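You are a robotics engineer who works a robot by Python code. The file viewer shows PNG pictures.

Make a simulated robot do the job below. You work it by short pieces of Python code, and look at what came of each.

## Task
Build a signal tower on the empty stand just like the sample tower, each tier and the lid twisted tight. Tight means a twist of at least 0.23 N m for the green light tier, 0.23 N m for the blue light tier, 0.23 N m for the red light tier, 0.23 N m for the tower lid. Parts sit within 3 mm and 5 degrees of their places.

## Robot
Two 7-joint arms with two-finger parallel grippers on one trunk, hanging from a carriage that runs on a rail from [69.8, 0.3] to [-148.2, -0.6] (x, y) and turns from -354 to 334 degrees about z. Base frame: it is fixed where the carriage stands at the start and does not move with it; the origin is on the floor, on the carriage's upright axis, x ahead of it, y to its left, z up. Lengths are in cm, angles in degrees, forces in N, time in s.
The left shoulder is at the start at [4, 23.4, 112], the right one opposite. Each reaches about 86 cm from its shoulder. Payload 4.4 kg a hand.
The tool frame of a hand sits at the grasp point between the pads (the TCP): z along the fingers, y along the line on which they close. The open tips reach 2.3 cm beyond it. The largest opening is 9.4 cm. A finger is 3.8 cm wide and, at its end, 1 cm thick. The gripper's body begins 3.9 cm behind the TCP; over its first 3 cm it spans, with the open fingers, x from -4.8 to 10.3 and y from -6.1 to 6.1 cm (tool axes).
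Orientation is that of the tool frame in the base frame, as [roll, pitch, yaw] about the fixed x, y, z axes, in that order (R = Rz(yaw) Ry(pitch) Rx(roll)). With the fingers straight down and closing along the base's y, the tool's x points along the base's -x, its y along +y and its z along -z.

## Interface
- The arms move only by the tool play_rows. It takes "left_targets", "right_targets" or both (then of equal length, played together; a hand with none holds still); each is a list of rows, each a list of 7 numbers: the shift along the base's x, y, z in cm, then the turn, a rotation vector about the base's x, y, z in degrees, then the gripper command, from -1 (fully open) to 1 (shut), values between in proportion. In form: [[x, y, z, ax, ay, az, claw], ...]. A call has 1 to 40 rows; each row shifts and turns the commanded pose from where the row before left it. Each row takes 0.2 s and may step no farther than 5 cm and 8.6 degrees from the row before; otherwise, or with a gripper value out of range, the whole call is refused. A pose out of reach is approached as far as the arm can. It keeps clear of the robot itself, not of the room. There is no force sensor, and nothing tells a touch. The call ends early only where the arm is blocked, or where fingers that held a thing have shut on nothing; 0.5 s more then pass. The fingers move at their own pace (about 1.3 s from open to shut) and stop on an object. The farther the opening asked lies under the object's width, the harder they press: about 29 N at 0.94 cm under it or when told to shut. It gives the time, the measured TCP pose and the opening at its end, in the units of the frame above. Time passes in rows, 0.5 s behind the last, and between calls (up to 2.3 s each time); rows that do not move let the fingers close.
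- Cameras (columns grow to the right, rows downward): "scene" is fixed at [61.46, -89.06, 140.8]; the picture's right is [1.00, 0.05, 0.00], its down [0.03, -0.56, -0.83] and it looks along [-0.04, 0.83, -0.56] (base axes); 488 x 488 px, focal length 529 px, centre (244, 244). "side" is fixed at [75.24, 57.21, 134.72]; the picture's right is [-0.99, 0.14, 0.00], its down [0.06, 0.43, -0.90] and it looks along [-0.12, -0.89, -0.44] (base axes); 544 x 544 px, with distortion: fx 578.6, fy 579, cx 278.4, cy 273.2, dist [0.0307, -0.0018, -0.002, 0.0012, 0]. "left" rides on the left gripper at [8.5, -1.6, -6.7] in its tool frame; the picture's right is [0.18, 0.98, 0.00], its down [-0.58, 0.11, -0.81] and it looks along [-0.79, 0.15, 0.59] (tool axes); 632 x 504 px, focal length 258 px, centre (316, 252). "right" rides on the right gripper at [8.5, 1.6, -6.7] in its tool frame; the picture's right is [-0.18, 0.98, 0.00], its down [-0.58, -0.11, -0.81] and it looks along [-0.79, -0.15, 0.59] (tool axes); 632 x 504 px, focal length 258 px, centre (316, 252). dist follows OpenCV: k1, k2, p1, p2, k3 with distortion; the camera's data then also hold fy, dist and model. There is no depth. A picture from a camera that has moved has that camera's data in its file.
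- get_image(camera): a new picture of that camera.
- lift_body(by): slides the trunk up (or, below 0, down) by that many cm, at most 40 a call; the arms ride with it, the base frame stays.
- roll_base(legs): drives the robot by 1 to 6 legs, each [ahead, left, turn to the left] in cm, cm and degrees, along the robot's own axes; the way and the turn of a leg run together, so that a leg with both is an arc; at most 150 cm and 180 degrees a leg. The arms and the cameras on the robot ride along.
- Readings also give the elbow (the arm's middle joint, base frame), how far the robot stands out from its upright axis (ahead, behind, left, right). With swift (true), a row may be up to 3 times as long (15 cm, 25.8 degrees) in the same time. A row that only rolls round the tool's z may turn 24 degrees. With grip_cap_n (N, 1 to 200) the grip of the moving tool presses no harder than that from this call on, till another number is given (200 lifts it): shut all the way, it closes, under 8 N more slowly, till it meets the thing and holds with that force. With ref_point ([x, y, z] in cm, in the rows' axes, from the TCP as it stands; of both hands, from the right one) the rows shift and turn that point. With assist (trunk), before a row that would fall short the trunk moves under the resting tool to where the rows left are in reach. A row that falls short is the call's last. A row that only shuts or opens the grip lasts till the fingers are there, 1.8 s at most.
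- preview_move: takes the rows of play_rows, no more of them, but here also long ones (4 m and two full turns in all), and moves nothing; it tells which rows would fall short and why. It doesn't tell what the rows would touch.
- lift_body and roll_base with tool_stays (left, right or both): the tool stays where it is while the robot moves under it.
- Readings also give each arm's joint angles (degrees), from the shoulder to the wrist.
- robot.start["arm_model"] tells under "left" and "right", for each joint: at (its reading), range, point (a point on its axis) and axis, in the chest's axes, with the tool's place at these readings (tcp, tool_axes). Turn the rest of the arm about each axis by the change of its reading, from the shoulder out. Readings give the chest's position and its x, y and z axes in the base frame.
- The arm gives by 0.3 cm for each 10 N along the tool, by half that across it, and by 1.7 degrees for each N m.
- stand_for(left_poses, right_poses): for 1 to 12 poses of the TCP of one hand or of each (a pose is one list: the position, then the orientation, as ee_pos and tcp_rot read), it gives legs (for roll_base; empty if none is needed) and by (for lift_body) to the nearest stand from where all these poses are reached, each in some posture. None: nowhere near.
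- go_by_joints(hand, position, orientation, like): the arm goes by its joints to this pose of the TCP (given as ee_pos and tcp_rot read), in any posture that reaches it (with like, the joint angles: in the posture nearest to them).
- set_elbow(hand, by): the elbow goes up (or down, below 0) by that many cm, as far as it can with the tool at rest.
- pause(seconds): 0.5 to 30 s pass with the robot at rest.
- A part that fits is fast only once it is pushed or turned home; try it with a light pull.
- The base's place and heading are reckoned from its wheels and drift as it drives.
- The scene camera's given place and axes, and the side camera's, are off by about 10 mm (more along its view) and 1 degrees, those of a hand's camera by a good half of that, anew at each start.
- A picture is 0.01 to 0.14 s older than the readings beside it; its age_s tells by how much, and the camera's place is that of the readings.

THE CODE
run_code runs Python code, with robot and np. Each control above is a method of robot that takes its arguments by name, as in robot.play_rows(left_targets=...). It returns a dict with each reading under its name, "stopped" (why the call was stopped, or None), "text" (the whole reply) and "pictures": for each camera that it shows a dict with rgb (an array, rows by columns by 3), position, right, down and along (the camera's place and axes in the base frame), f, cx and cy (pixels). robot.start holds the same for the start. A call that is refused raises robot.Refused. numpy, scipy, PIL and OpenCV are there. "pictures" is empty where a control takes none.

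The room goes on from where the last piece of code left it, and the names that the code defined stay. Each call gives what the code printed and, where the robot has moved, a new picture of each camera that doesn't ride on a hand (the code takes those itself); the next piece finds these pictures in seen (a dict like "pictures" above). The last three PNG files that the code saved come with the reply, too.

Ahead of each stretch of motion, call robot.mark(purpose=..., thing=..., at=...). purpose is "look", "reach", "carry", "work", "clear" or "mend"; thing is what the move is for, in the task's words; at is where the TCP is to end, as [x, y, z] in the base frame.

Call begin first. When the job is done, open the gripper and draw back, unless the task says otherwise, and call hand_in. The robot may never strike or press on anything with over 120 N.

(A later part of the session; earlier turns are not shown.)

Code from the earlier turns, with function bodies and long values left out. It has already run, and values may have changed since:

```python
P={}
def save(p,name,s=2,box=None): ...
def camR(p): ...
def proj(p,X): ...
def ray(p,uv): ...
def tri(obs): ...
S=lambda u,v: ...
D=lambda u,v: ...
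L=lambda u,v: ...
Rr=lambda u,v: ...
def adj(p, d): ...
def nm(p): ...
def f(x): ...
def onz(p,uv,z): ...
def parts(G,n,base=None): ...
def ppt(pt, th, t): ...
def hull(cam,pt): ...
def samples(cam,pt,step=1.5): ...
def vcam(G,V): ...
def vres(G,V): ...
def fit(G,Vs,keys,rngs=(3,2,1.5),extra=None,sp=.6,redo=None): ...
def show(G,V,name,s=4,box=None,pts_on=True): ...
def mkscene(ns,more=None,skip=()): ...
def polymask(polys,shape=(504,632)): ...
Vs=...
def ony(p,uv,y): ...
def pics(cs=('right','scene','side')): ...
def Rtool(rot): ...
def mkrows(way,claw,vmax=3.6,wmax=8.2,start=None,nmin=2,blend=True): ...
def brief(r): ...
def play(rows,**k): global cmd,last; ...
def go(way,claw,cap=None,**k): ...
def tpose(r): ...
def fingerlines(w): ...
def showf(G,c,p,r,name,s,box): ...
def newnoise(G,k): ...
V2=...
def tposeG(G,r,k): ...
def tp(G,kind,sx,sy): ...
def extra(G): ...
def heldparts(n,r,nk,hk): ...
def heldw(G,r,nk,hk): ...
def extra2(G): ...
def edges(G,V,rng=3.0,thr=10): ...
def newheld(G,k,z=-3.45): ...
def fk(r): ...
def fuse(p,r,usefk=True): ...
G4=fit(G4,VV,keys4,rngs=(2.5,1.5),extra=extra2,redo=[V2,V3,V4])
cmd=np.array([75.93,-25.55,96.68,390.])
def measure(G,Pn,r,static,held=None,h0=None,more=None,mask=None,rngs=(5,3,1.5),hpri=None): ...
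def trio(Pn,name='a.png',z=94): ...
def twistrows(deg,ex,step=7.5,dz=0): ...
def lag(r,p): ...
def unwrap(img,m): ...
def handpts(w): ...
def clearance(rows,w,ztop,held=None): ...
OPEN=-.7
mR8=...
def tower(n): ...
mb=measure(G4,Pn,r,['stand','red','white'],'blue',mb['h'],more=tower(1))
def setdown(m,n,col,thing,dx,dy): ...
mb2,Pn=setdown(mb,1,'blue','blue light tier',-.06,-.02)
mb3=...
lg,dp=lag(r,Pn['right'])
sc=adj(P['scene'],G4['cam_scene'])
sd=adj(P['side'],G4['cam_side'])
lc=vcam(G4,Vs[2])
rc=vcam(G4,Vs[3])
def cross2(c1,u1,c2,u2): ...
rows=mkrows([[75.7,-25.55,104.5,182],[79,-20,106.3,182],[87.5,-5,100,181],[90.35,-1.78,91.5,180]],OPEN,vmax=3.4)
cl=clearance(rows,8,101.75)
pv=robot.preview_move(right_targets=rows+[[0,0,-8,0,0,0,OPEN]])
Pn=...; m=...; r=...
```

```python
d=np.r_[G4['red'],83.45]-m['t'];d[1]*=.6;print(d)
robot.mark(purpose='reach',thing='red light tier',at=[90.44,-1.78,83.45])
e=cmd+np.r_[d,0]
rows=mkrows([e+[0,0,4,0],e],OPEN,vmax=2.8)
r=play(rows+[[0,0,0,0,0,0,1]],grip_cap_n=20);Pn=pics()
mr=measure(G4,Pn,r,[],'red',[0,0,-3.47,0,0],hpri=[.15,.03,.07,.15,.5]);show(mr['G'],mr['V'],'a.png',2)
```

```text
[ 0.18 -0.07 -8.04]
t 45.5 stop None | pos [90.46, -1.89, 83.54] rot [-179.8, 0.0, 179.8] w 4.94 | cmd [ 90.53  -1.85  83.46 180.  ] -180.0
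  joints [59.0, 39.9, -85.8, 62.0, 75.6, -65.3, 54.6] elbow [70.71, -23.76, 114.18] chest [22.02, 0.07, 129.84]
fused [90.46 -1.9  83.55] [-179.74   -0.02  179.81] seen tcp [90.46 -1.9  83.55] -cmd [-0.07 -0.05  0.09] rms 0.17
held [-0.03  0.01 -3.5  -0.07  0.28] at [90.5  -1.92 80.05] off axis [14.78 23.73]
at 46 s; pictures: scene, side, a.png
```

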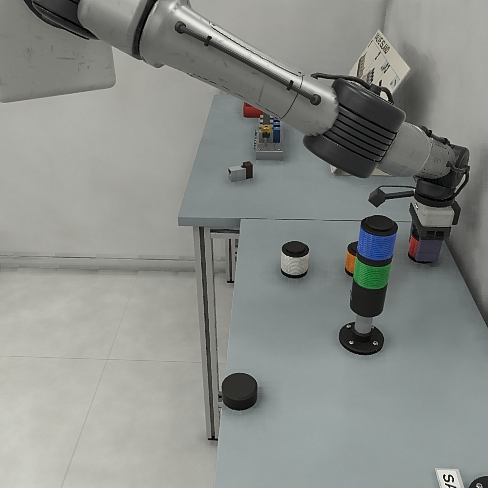

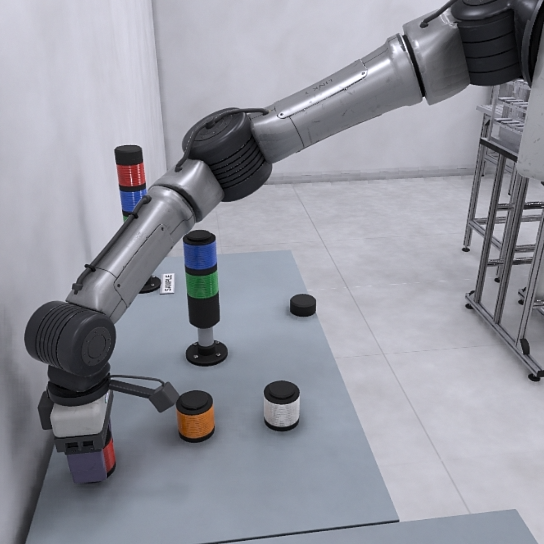

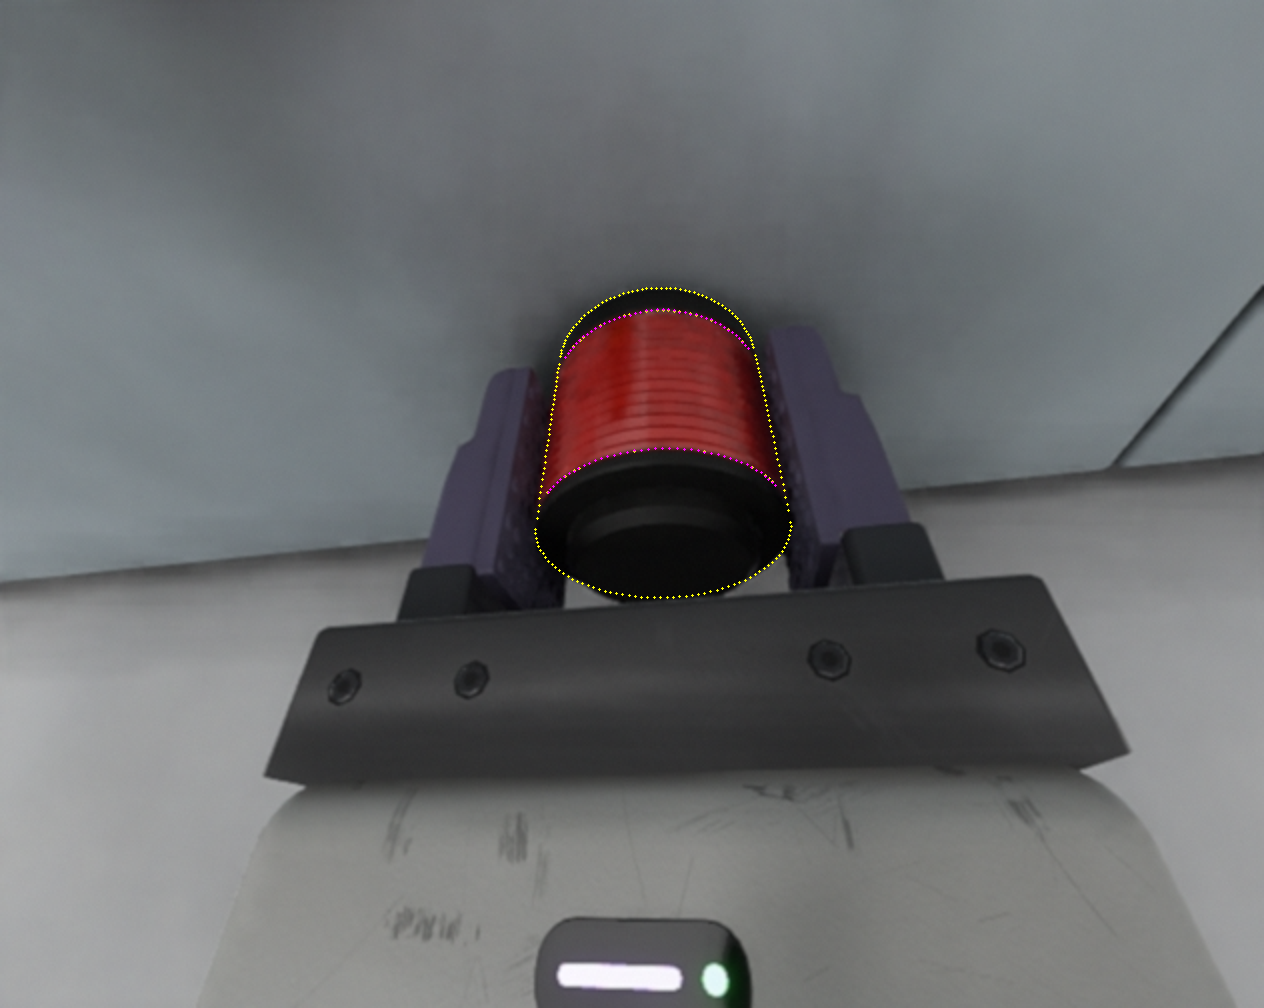

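```python
robot.mark(purpose='carry',thing='red light tier',at=[75.72,-25.68,104.7])
rows=mkrows([[89.3,-2.8,90,187],[84,-11.5,103,225],[78.3,-21.5,108.2,265],[75.68,-25.62,106.8,290]],1,vmax=3.6)
cl=clearance(rows,5,101.75,held=3.6)
assert cl.min()>1.2 and 'every row' in robot.preview_move(right_targets=rows+[[0,0,-2,0,0,0,1]]+[[0,0,0,0,0,-20,1]]*8)['text']
r=play(rows);Pn=pics()
mr=measure(G4,Pn,r,['stand','red'],'red',mr['h'],more=tower(2),hpri=[.15,.03,.1,.15,.5]);show(mr['G'],mr['V'],'b.png',3,(170,0,500,320));trio(Pn,z=104)
```

```text
tower clearance [18.29 18.1  17.5  16.39 15.08 12.54  9.61  7.59  6.83  7.39  6.54  4.49  3.16  2.85  2.73  2.34  1.81  1.45] xmax 95.8
t 49.5 stop None | pos [75.73, -25.62, 106.8] rot [-179.8, -0.2, -70.2] w 4.93 | cmd [ 75.68 -25.62 106.8  290.  ] -70.0
  joints [69.4, 95.0, -82.8, 122.0, 84.2, -77.7, -52.1] elbow [56.0, -50.77, 130.11] chest [22.02, 0.08, 129.88]
fused [ 75.7  -25.65 106.86] [-179.81   -0.12  -70.25] seen tcp [ 75.68 -25.63 106.74] -cmd [-0.   -0.01 -0.06] rms 0.21
held [-0.04  0.01 -3.52 -0.16  0.28] at [ 75.67 -25.58 103.23] off axis [-0.06  0.07]
at 49 s; pictures: scene, side, b.png, a.png
```

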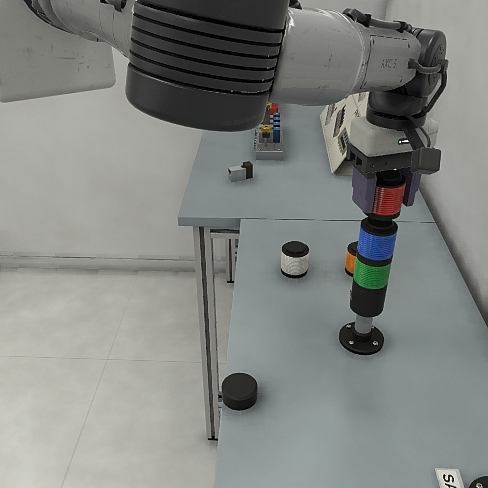

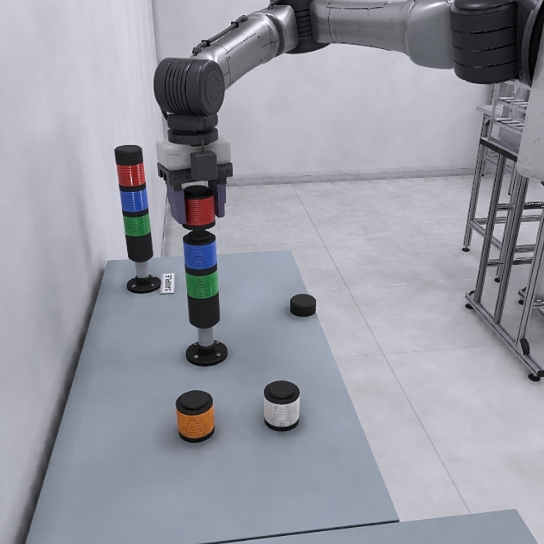

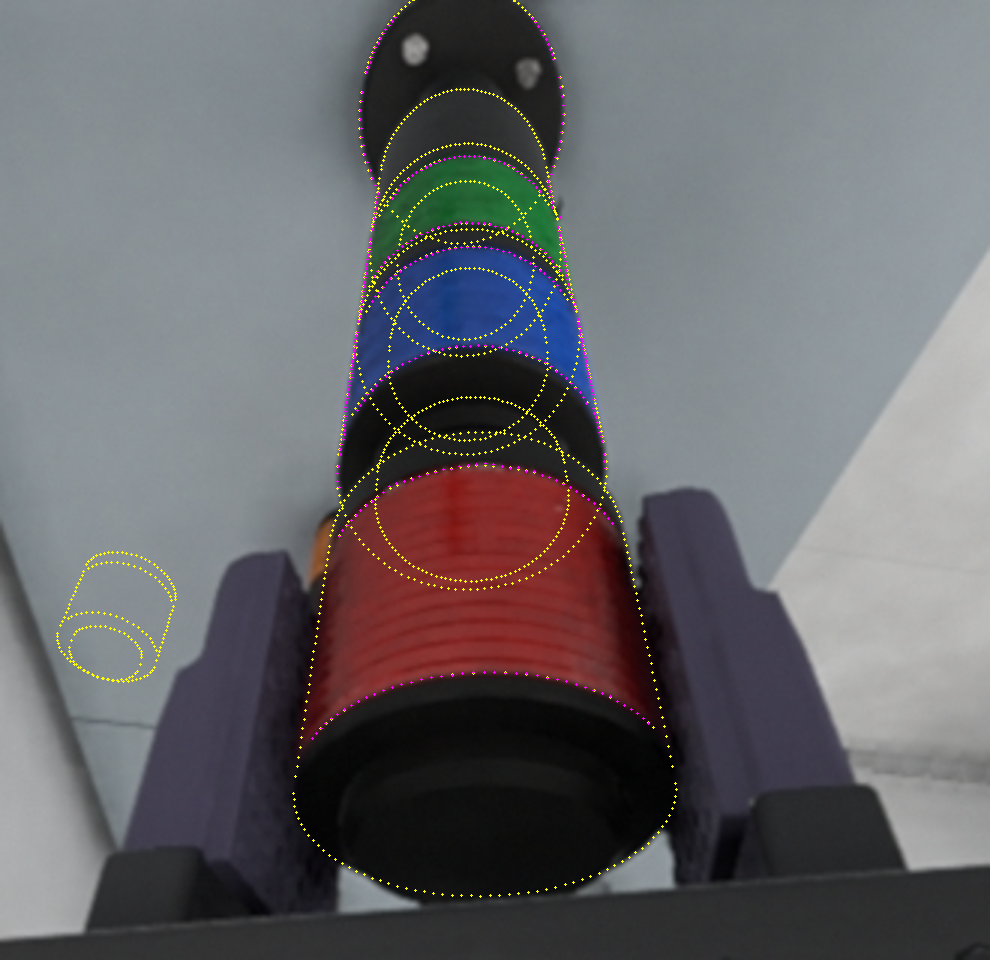

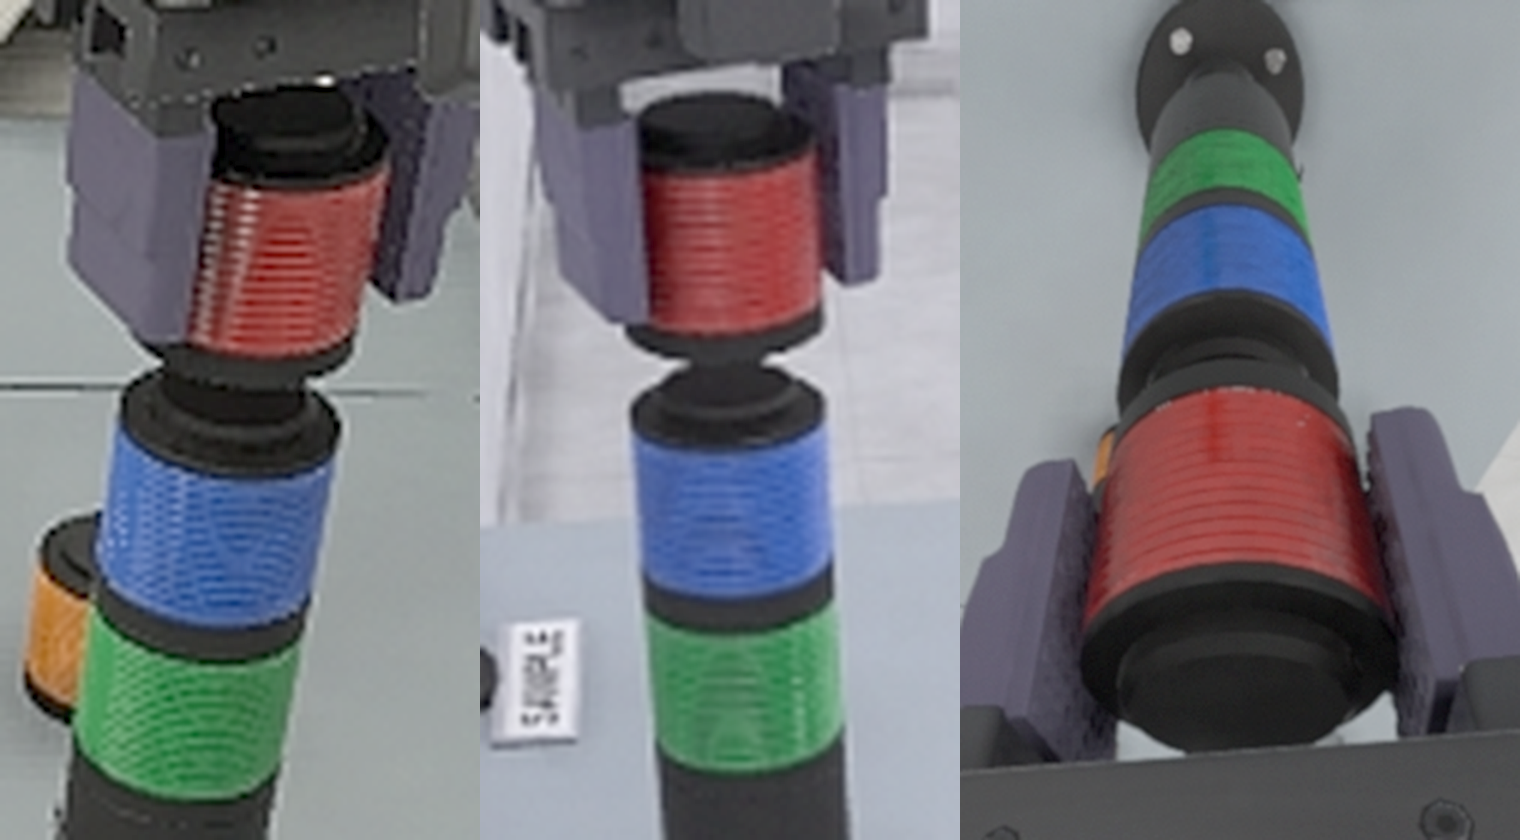

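```python
mr2,Pn=setdown(mr,2,'red','red light tier',.06,-.03);trio(Pn,'b.png',z=104)
if mr2['hw'][2]<101.13+.35:
    robot.mark(purpose='work',thing='red light tier',at=[float(a) for a in cmd[:3]])
    r=play(twistrows(108,-.02,step=8.4));Pn=pics();lg,dp=lag(r,Pn['right']);print('LAG %.2f'%lg,dp)
    mr3=measure(G4,Pn,r,['stand'],'red',mr['h'],more=tower(2));trio(Pn,z=104)
```

```text
t 50.5 stop None | pos [75.66, -25.66, 104.8] rot [-179.9, 0.1, -70.0] w 4.95 | cmd [ 75.74 -25.65 104.6  290.  ] -70.0
  joints [67.5, 94.2, -84.3, 121.1, 82.6, -74.7, -52.1] elbow [56.17, -50.52, 129.92] chest [22.03, 0.05, 129.9]
fused [ 75.64 -25.64 104.87] [-179.87    0.08  -69.97] seen tcp [ 75.74 -25.65 104.81] -cmd [-0.    0.    0.21] rms 0.19
held [-0.04  0.   -3.53 -0.17  0.23] at [ 75.72 -25.59 101.28] off axis [-0.01  0.05]
t 53.6 stop None | pos [75.78, -25.65, 104.77] rot [-180.0, 0.2, -177.0] w 4.92 | cmd [ 75.71 -25.63 104.6  182.  ] -178.0
  joints [63.6, 94.2, -80.3, 121.1, 82.7, -74.8, 55.0] elbow [56.4, -50.61, 129.96] chest [22.17, 0.1, 129.5]
LAG 1.02 [ 0.09 -0.04  0.11]
fused [ 75.8  -25.67 104.71] [-179.95    0.16 -176.98] seen tcp [ 75.8  -25.65 104.64] -cmd [ 0.09 -0.01  0.04] rms 0.20
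held [ 0.04 -0.   -3.56 -0.04  0.15] at [ 75.78 -25.64 101.08] off axis [ 0.05 -0.  ]
at 54 s; pictures: scene, side, b.png, a.png
```

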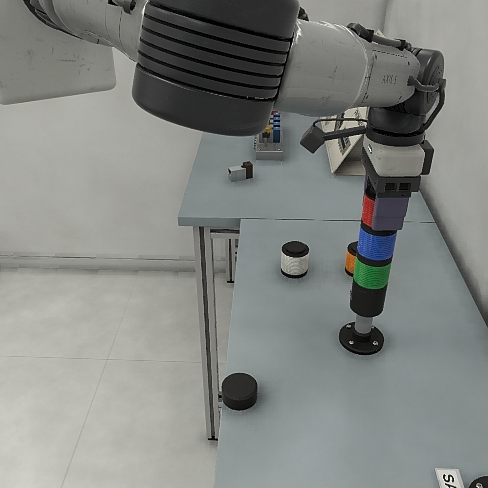

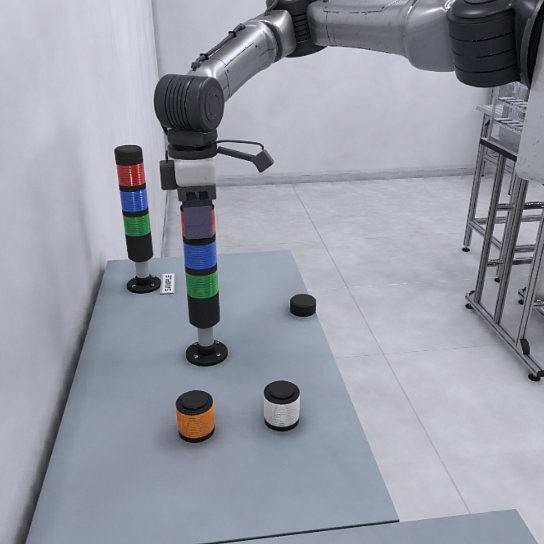

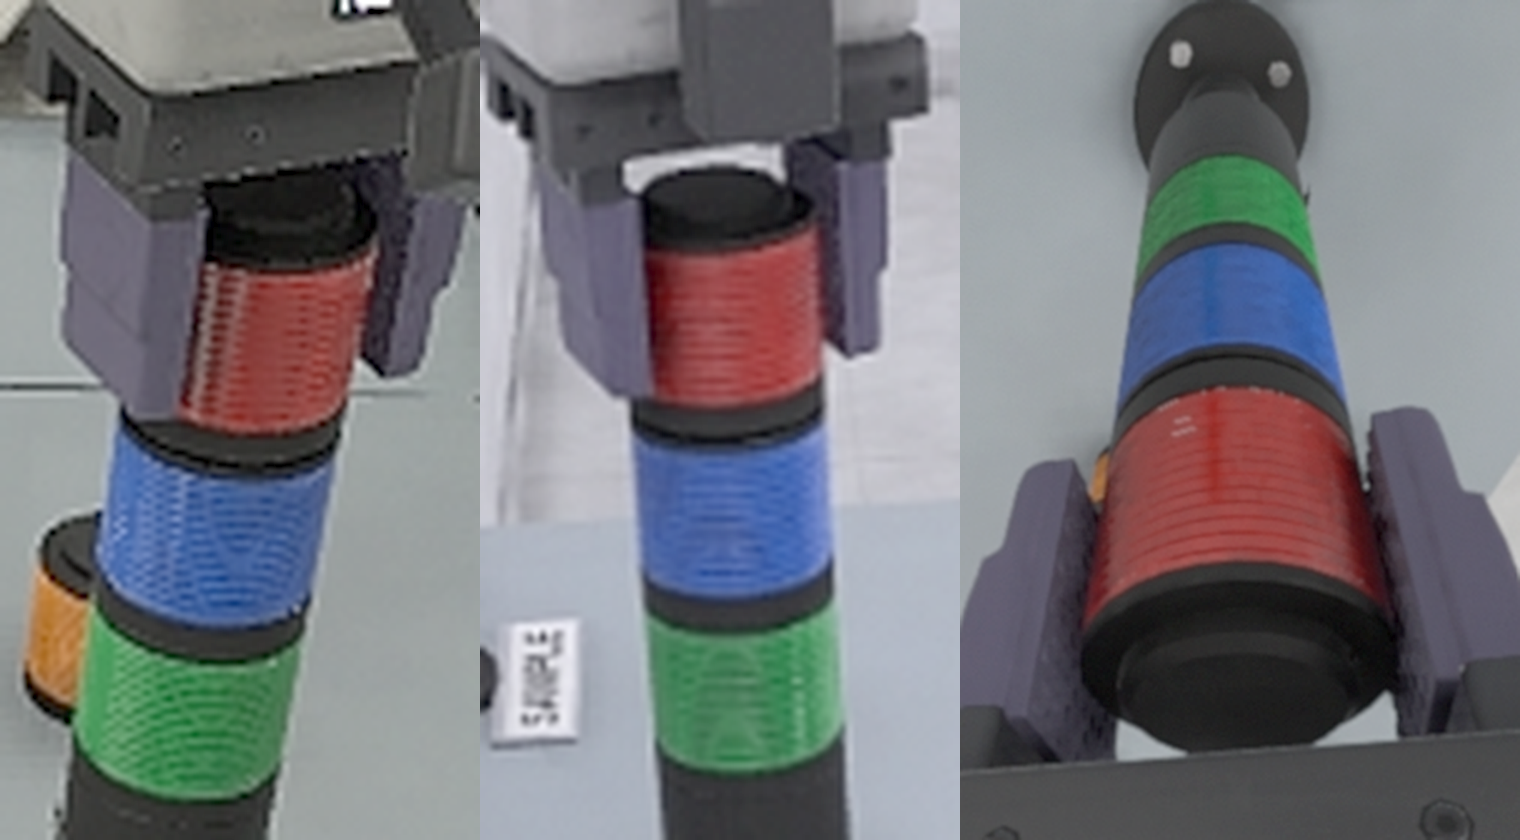

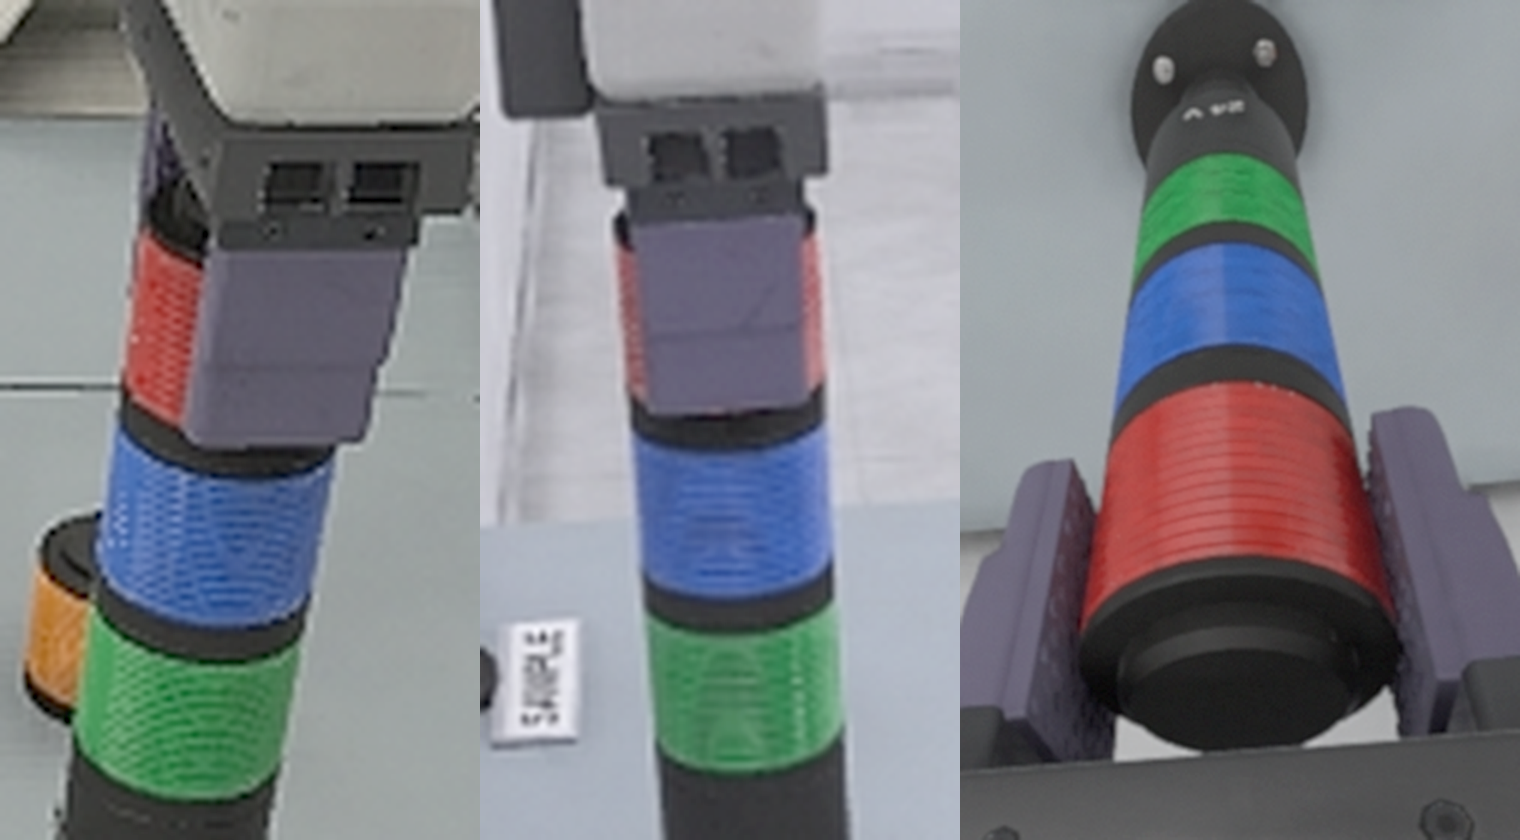

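```python
robot.mark(purpose='work',thing='red light tier',at=[float(a) for a in cmd[:3]+[0,0,.4]])
r=play([[0,0,.2,0,0,0,1],[0,0,.2,0,0,0,1]]);Pn=pics(('right',));lg,dp=lag(r,Pn['right']);print('LAG %.2f'%lg,dp)
mr4=measure(G4,Pn,r,['stand'],'red',mr3['h'],more=tower(2))
assert mr4['hw'][2]<101.25
rows=mkrows([[75.6,-25.7,109.3,185],[70.5,-29.2,111,198],[60.5,-35.8,102,222],[57.25,-38.0,89.5,240]],OPEN,vmax=3.4)
cl=clearance(rows,8,106.75);pv=robot.preview_move(right_targets=rows+[[0,0,-7,0,0,0,OPEN]]);print(pv['text'])
if cl.min()>1 and 'every row' in pv['text']:
    robot.mark(purpose='clear',thing='red light tier',at=[75.6,-25.7,109.3])
    play([[0,0,0,0,0,0,OPEN]])
    robot.mark(purpose='reach',thing='tower lid',at=[57.19,-38.04,82.7])
    r=play(rows);Pn=pics();m=measure(G4,Pn,r,['lid','stand'],mask=mR8);show(m['G'],m['V'],'a.png',2)
```

```text
t 54.2 stop None | pos [75.76, -25.65, 104.78] rot [-179.9, 0.1, -177.2] w 4.92 | cmd [ 75.71 -25.63 105.   182.  ] -178.0
  joints [63.6, 94.2, -80.2, 121.1, 82.8, -74.9, 55.2] elbow [56.4, -50.61, 129.96] chest [22.16, 0.13, 129.47]
LAG 0.80 [ 0.03 -0.05 -0.24]
fused [ 75.74 -25.68 104.76] [-179.89    0.06 -177.2 ] seen tcp [ 75.79 -25.63 104.64] -cmd [ 0.08 -0.   -0.36] rms 0.20
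held [ 0.03  0.   -3.56  0.01  0.22] at [ 75.78 -25.64 101.08] off axis [ 0.05 -0.  ]
tower clearance [ 1.49  1.49  1.48  1.51  2.45  4.69  7.42  7.81  8.82 10.26 11.61 12.15 12.63 12.81 12.82] xmax 81.3
every row is in reach
t 55.2 stop None | pos [75.73, -25.64, 105.05] rot [180.0, 0.1, -178.3] w 8.0 | cmd [ 75.71 -25.63 105.   182.  ] -178.0
  joints [63.8, 94.3, -79.9, 121.4, 83.0, -75.3, 56.4] elbow [56.21, -50.75, 130.06] chest [22.13, 0.15, 129.5]
t 58.5 stop None | pos [57.15, -38.05, 89.67] rot [-179.9, 0.0, -120.2] w 8.0 | cmd [ 57.25 -38.    89.5  240.  ] -120.0
  joints [59.7, 108.2, -122.8, 127.6, 48.8, -38.2, 7.0] elbow [47.95, -54.35, 132.53] chest [22.09, 0.14, 129.57]
fused [ 57.18 -38.07  89.62] [-179.92   -0.01 -120.1 ] seen tcp [ 57.28 -38.02  89.53] -cmd [ 0.03 -0.02  0.03] rms 0.18
at 58 s; pictures: scene, side, a.png
```

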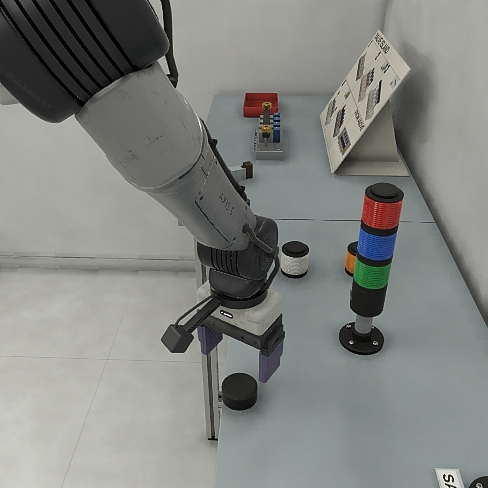

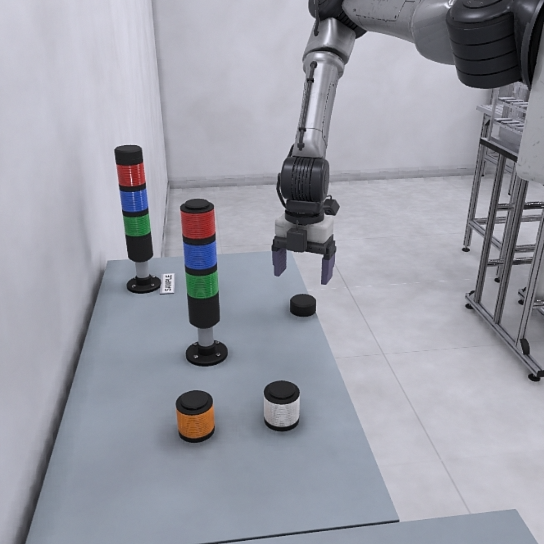

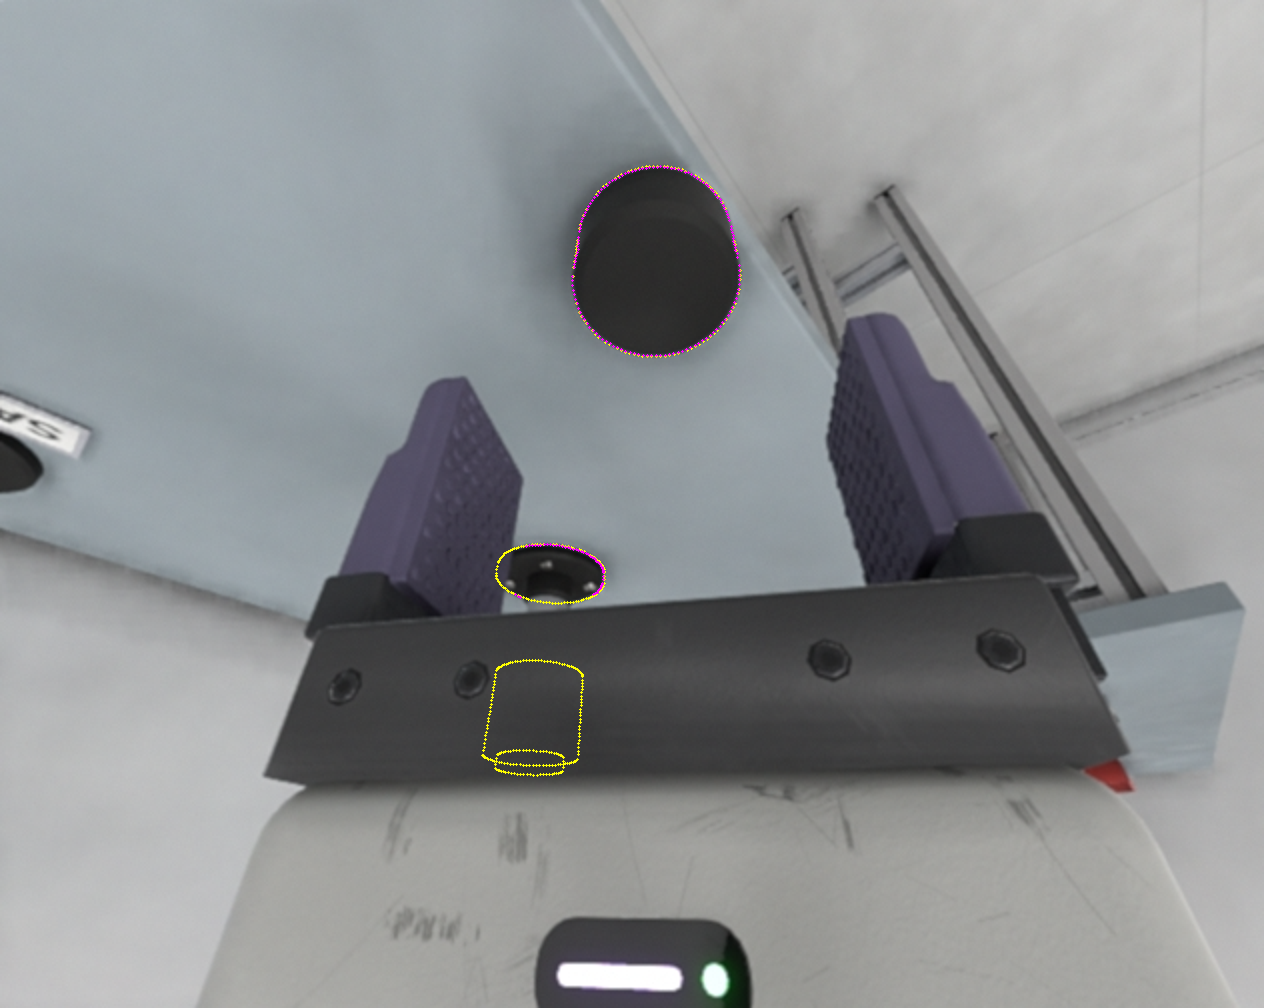

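```python
d=np.r_[G4['lid'],82.62]-m['t'];print(d)
robot.mark(purpose='reach',thing='tower lid',at=[57.19,-38.04,82.65])
e=cmd+np.r_[d,0]
rows=mkrows([e+[0,0,3,0],e],OPEN,vmax=2.2)
r=play(rows+[[0,0,0,0,0,0,1]],grip_cap_n=20);Pn=pics()
mRl=polymask([np.array([(492,372),(530,365),(572,480),(566,605),(790,590),(760,440),(766,330),(812,322),(862,396),(945,575),(1040,575),(1240,1008),(160,1008),(320,628),(398,615),(455,445)])/2])
ml=measure(G4,Pn,r,[],'lid',[0,0,-2.7,0,0],hpri=[.15,.03,.07,.15,.3],mask=mRl);show(ml['G'],ml['V'],'a.png',4,(180,130,500,330))
```

```text
[-0.09 -0.01 -6.91]
t 61.8 stop None | pos [57.17, -37.94, 82.62] rot [180.0, 0.1, -120.2] w 4.92 | cmd [ 57.16 -38.01  82.59 240.  ] -120.0
  joints [50.6, 94.7, -124.9, 118.1, 33.8, -29.2, 27.0] elbow [54.58, -51.43, 128.71] chest [21.99, 0.25, 129.54]
fused [ 57.16 -37.92  82.6 ] [-179.99    0.05 -120.16] seen tcp [ 57.16 -37.92  82.6 ] -cmd [-0.    0.09  0.01] rms 0.22
held [ 0.09 -0.   -2.55  0.02  0.13] at [ 57.11 -37.99  80.05] off axis [-18.61 -12.35]
at 62 s; pictures: scene, side, a.png
```

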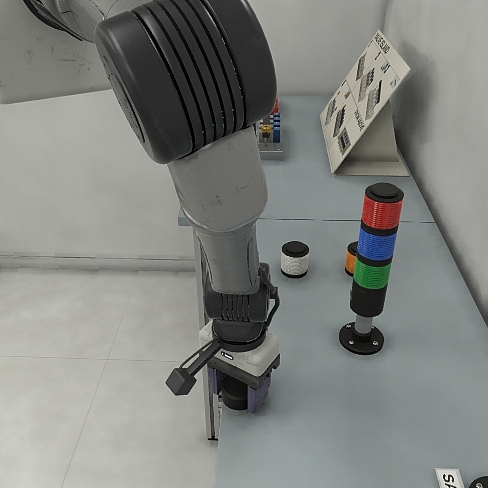

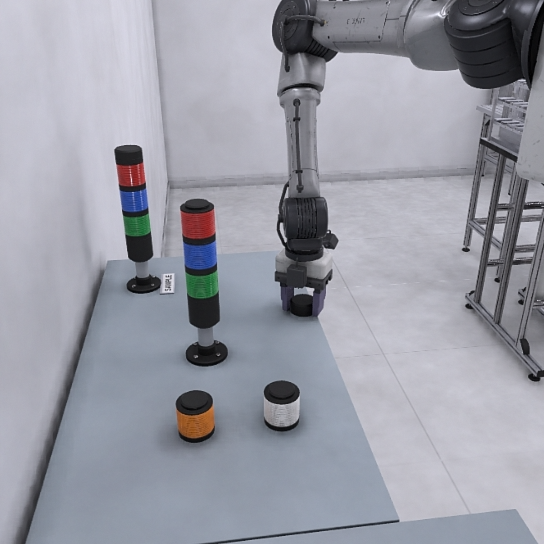

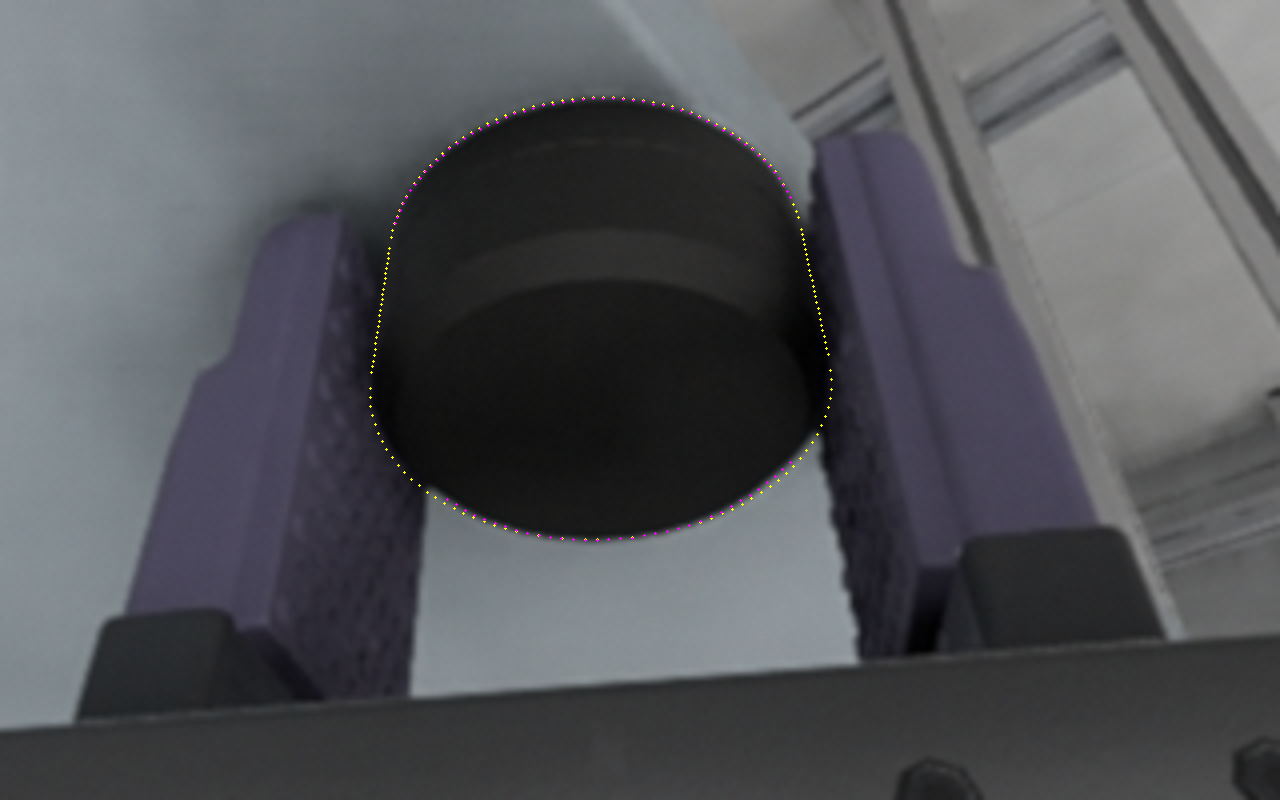

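```python
robot.mark(purpose='carry',thing='tower lid',at=[75.7,-25.6,108.8])
rows=mkrows([[58,-37.5,91,246],[64.5,-33.2,107,265],[72.3,-27.9,112.2,282],[75.7,-25.6,110.85,290]],1,vmax=3.6)
cl=clearance(rows,5,106.75,held=2.7)
assert cl.min()>1.2 and 'every row' in robot.preview_move(right_targets=rows+[[0,0,-2,0,0,0,1]]+[[0,0,0,0,0,-20,1]]*8)['text']
r=play(rows);Pn=pics();hl=ml['h'].copy()
ml=measure(G4,Pn,r,['stand'],'lid',hl,more=tower(3),hpri=[.04,.02,.04,.1,.2],mask=mRl);show(ml['G'],ml['V'],'b.png',3,(170,0,500,320));trio(Pn,z=108)
```

```text
tower clearance [12.9  12.81 12.48 11.86 11.05  9.94  9.33  8.66  7.06  5.86  3.24  2.53  2.73  1.99  1.4 ] xmax 82.5
t 65.0 stop None | pos [75.79, -25.6, 110.76] rot [-179.7, 0.0, -70.2] w 4.92 | cmd [ 75.7  -25.6  110.85 290.  ] -69.99999999999994
  joints [46.8, 97.2, -54.7, 122.9, 89.7, -80.7, -52.5] elbow [55.36, -50.89, 132.13] chest [22.18, 0.0, 129.38]
fused [ 75.78 -25.53 110.83] [-179.69   -0.09  -70.17] seen tcp [ 75.8  -25.52 110.78] -cmd [ 0.1   0.08 -0.07] rms 0.22
held [ 0.09  0.01 -2.56  0.03  0.19] at [ 75.85 -25.59 108.22] off axis [0.12 0.05]
at 65 s; pictures: scene, side, b.png, a.png
```

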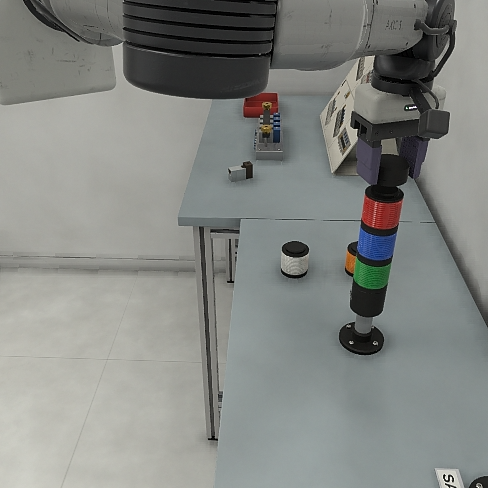

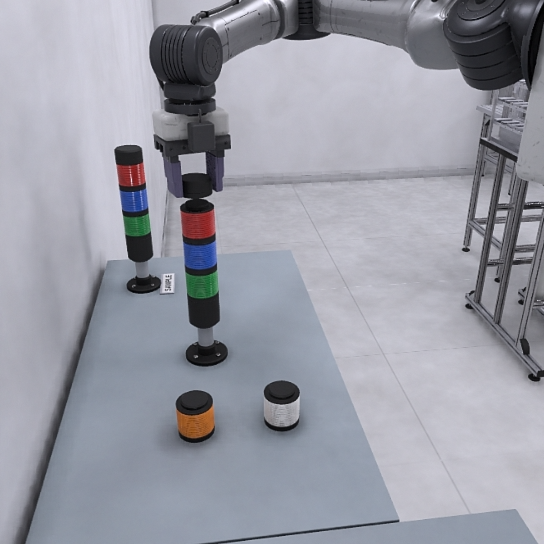

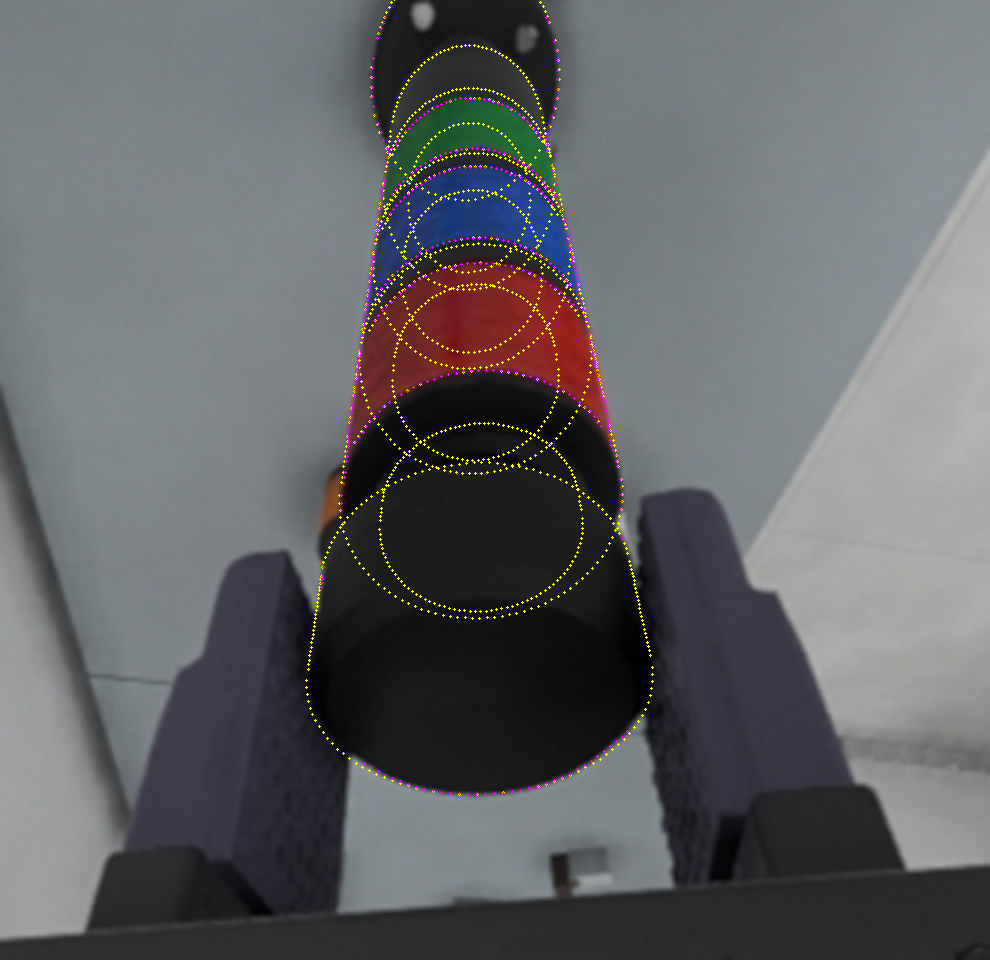

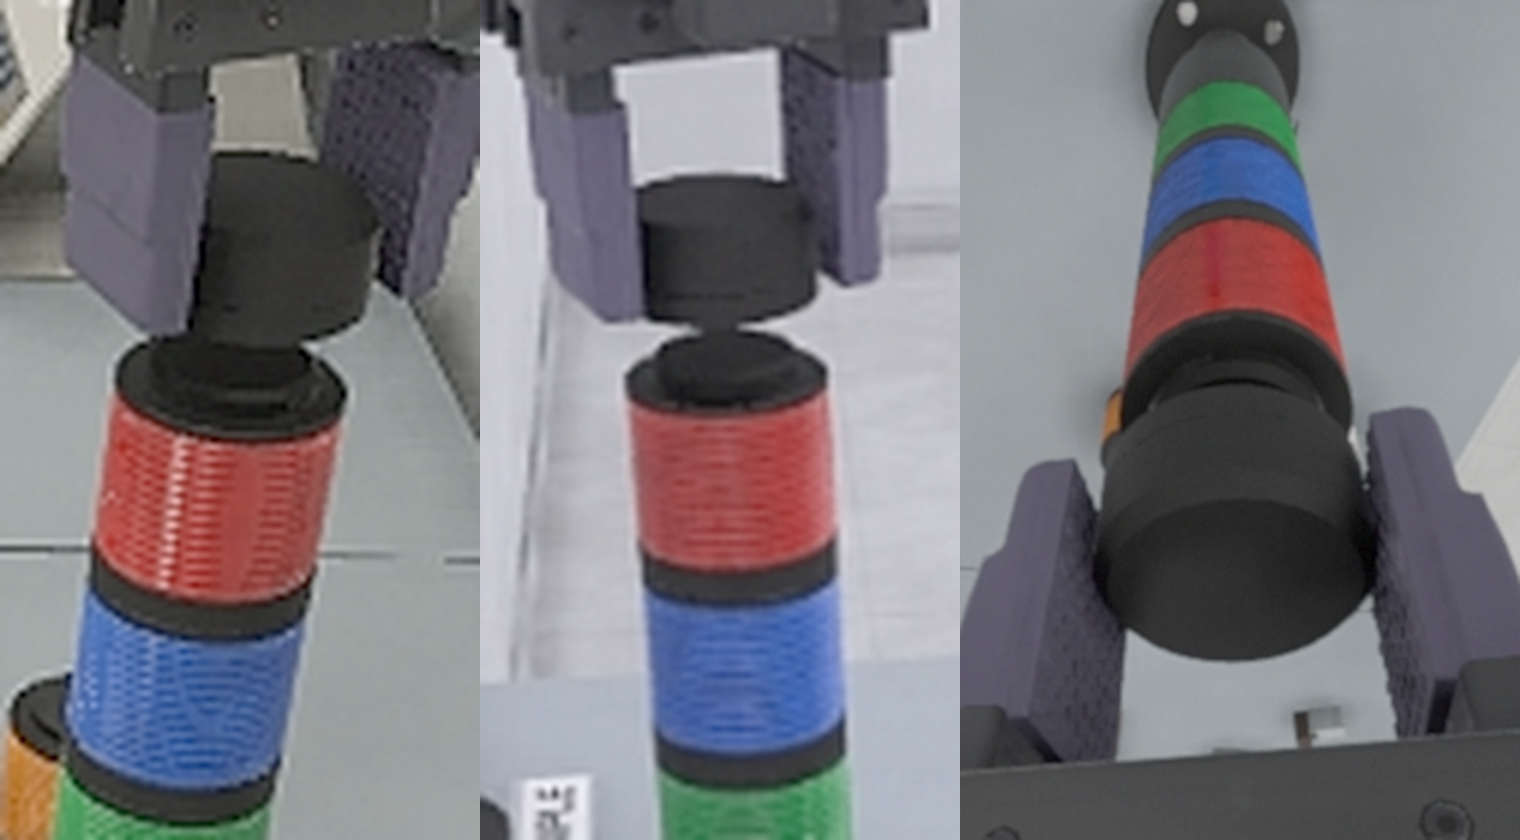

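```python
def mlid(Pn,r): return measure(G4,Pn,r,['stand'],'lid',hl,more=tower(3),hpri=[.08,.02,.05,.1,.2],mask=mRl)
dz=106.13-.08-ml['hw'][2]
robot.mark(purpose='carry',thing='tower lid',at=[float(a) for a in cmd[:3]+[-.08,-.02,dz]])
r=play([[-.08*(i==0),-.02*(i==0),float(dz*f),0,0,0,1] for i,f in enumerate([.36,.3,.2,.14])]);Pn=pics()
ml2=mlid(Pn,r);trio(Pn,'b.png',z=108)
if ml2['hw'][2]<106.13+.38:
    robot.mark(purpose='work',thing='tower lid',at=[float(a) for a in cmd[:3]])
    r=play(twistrows(108,.08,step=8.4));Pn=pics();lg,dp=lag(r,Pn['right']);print('LAG %.2f'%lg,dp)
    ml3=mlid(Pn,r);trio(Pn,z=108)
```

```text
t 66.0 stop None | pos [75.65, -25.59, 109.11] rot [-179.8, -0.1, -70.3] w 4.92 | cmd [ 75.62 -25.62 108.68 290.  ] -69.99999999999994
  joints [45.2, 96.8, -56.4, 122.6, 88.1, -78.2, -52.3] elbow [55.83, -50.55, 132.24] chest [22.21, -0.02, 129.4]
fused [ 75.65 -25.6  109.02] [-179.92   -0.11  -70.25] seen tcp [ 75.71 -25.59 108.94] -cmd [0.09 0.03 0.26] rms 0.22
held [ 0.08  0.01 -2.57  0.03  0.19] at [ 75.75 -25.66 106.37] off axis [ 0.02 -0.02]
t 69.1 stop None | pos [75.8, -25.7, 108.67] rot [-180.0, -0.1, -177.1] w 4.93 | cmd [ 75.73 -25.69 108.68 182.  ] -177.99999999999994
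  joints [42.6, 97.0, -54.4, 122.4, 88.1, -77.5, 54.5] elbow [55.94, -50.59, 132.17] chest [22.2, -0.01, 129.37]
LAG 0.84 [-0.    0.    0.05]
fused [ 75.73 -25.69 108.73] [-179.94   -0.05 -177.16] seen tcp [ 75.75 -25.65 108.68] -cmd [0.03 0.04 0.  ] rms 0.18
held [ 0.03  0.01 -2.54  0.03  0.21] at [ 75.73 -25.66 106.14] off axis [ 0.01 -0.02]
at 69 s; pictures: scene, side, b.png, a.png
```

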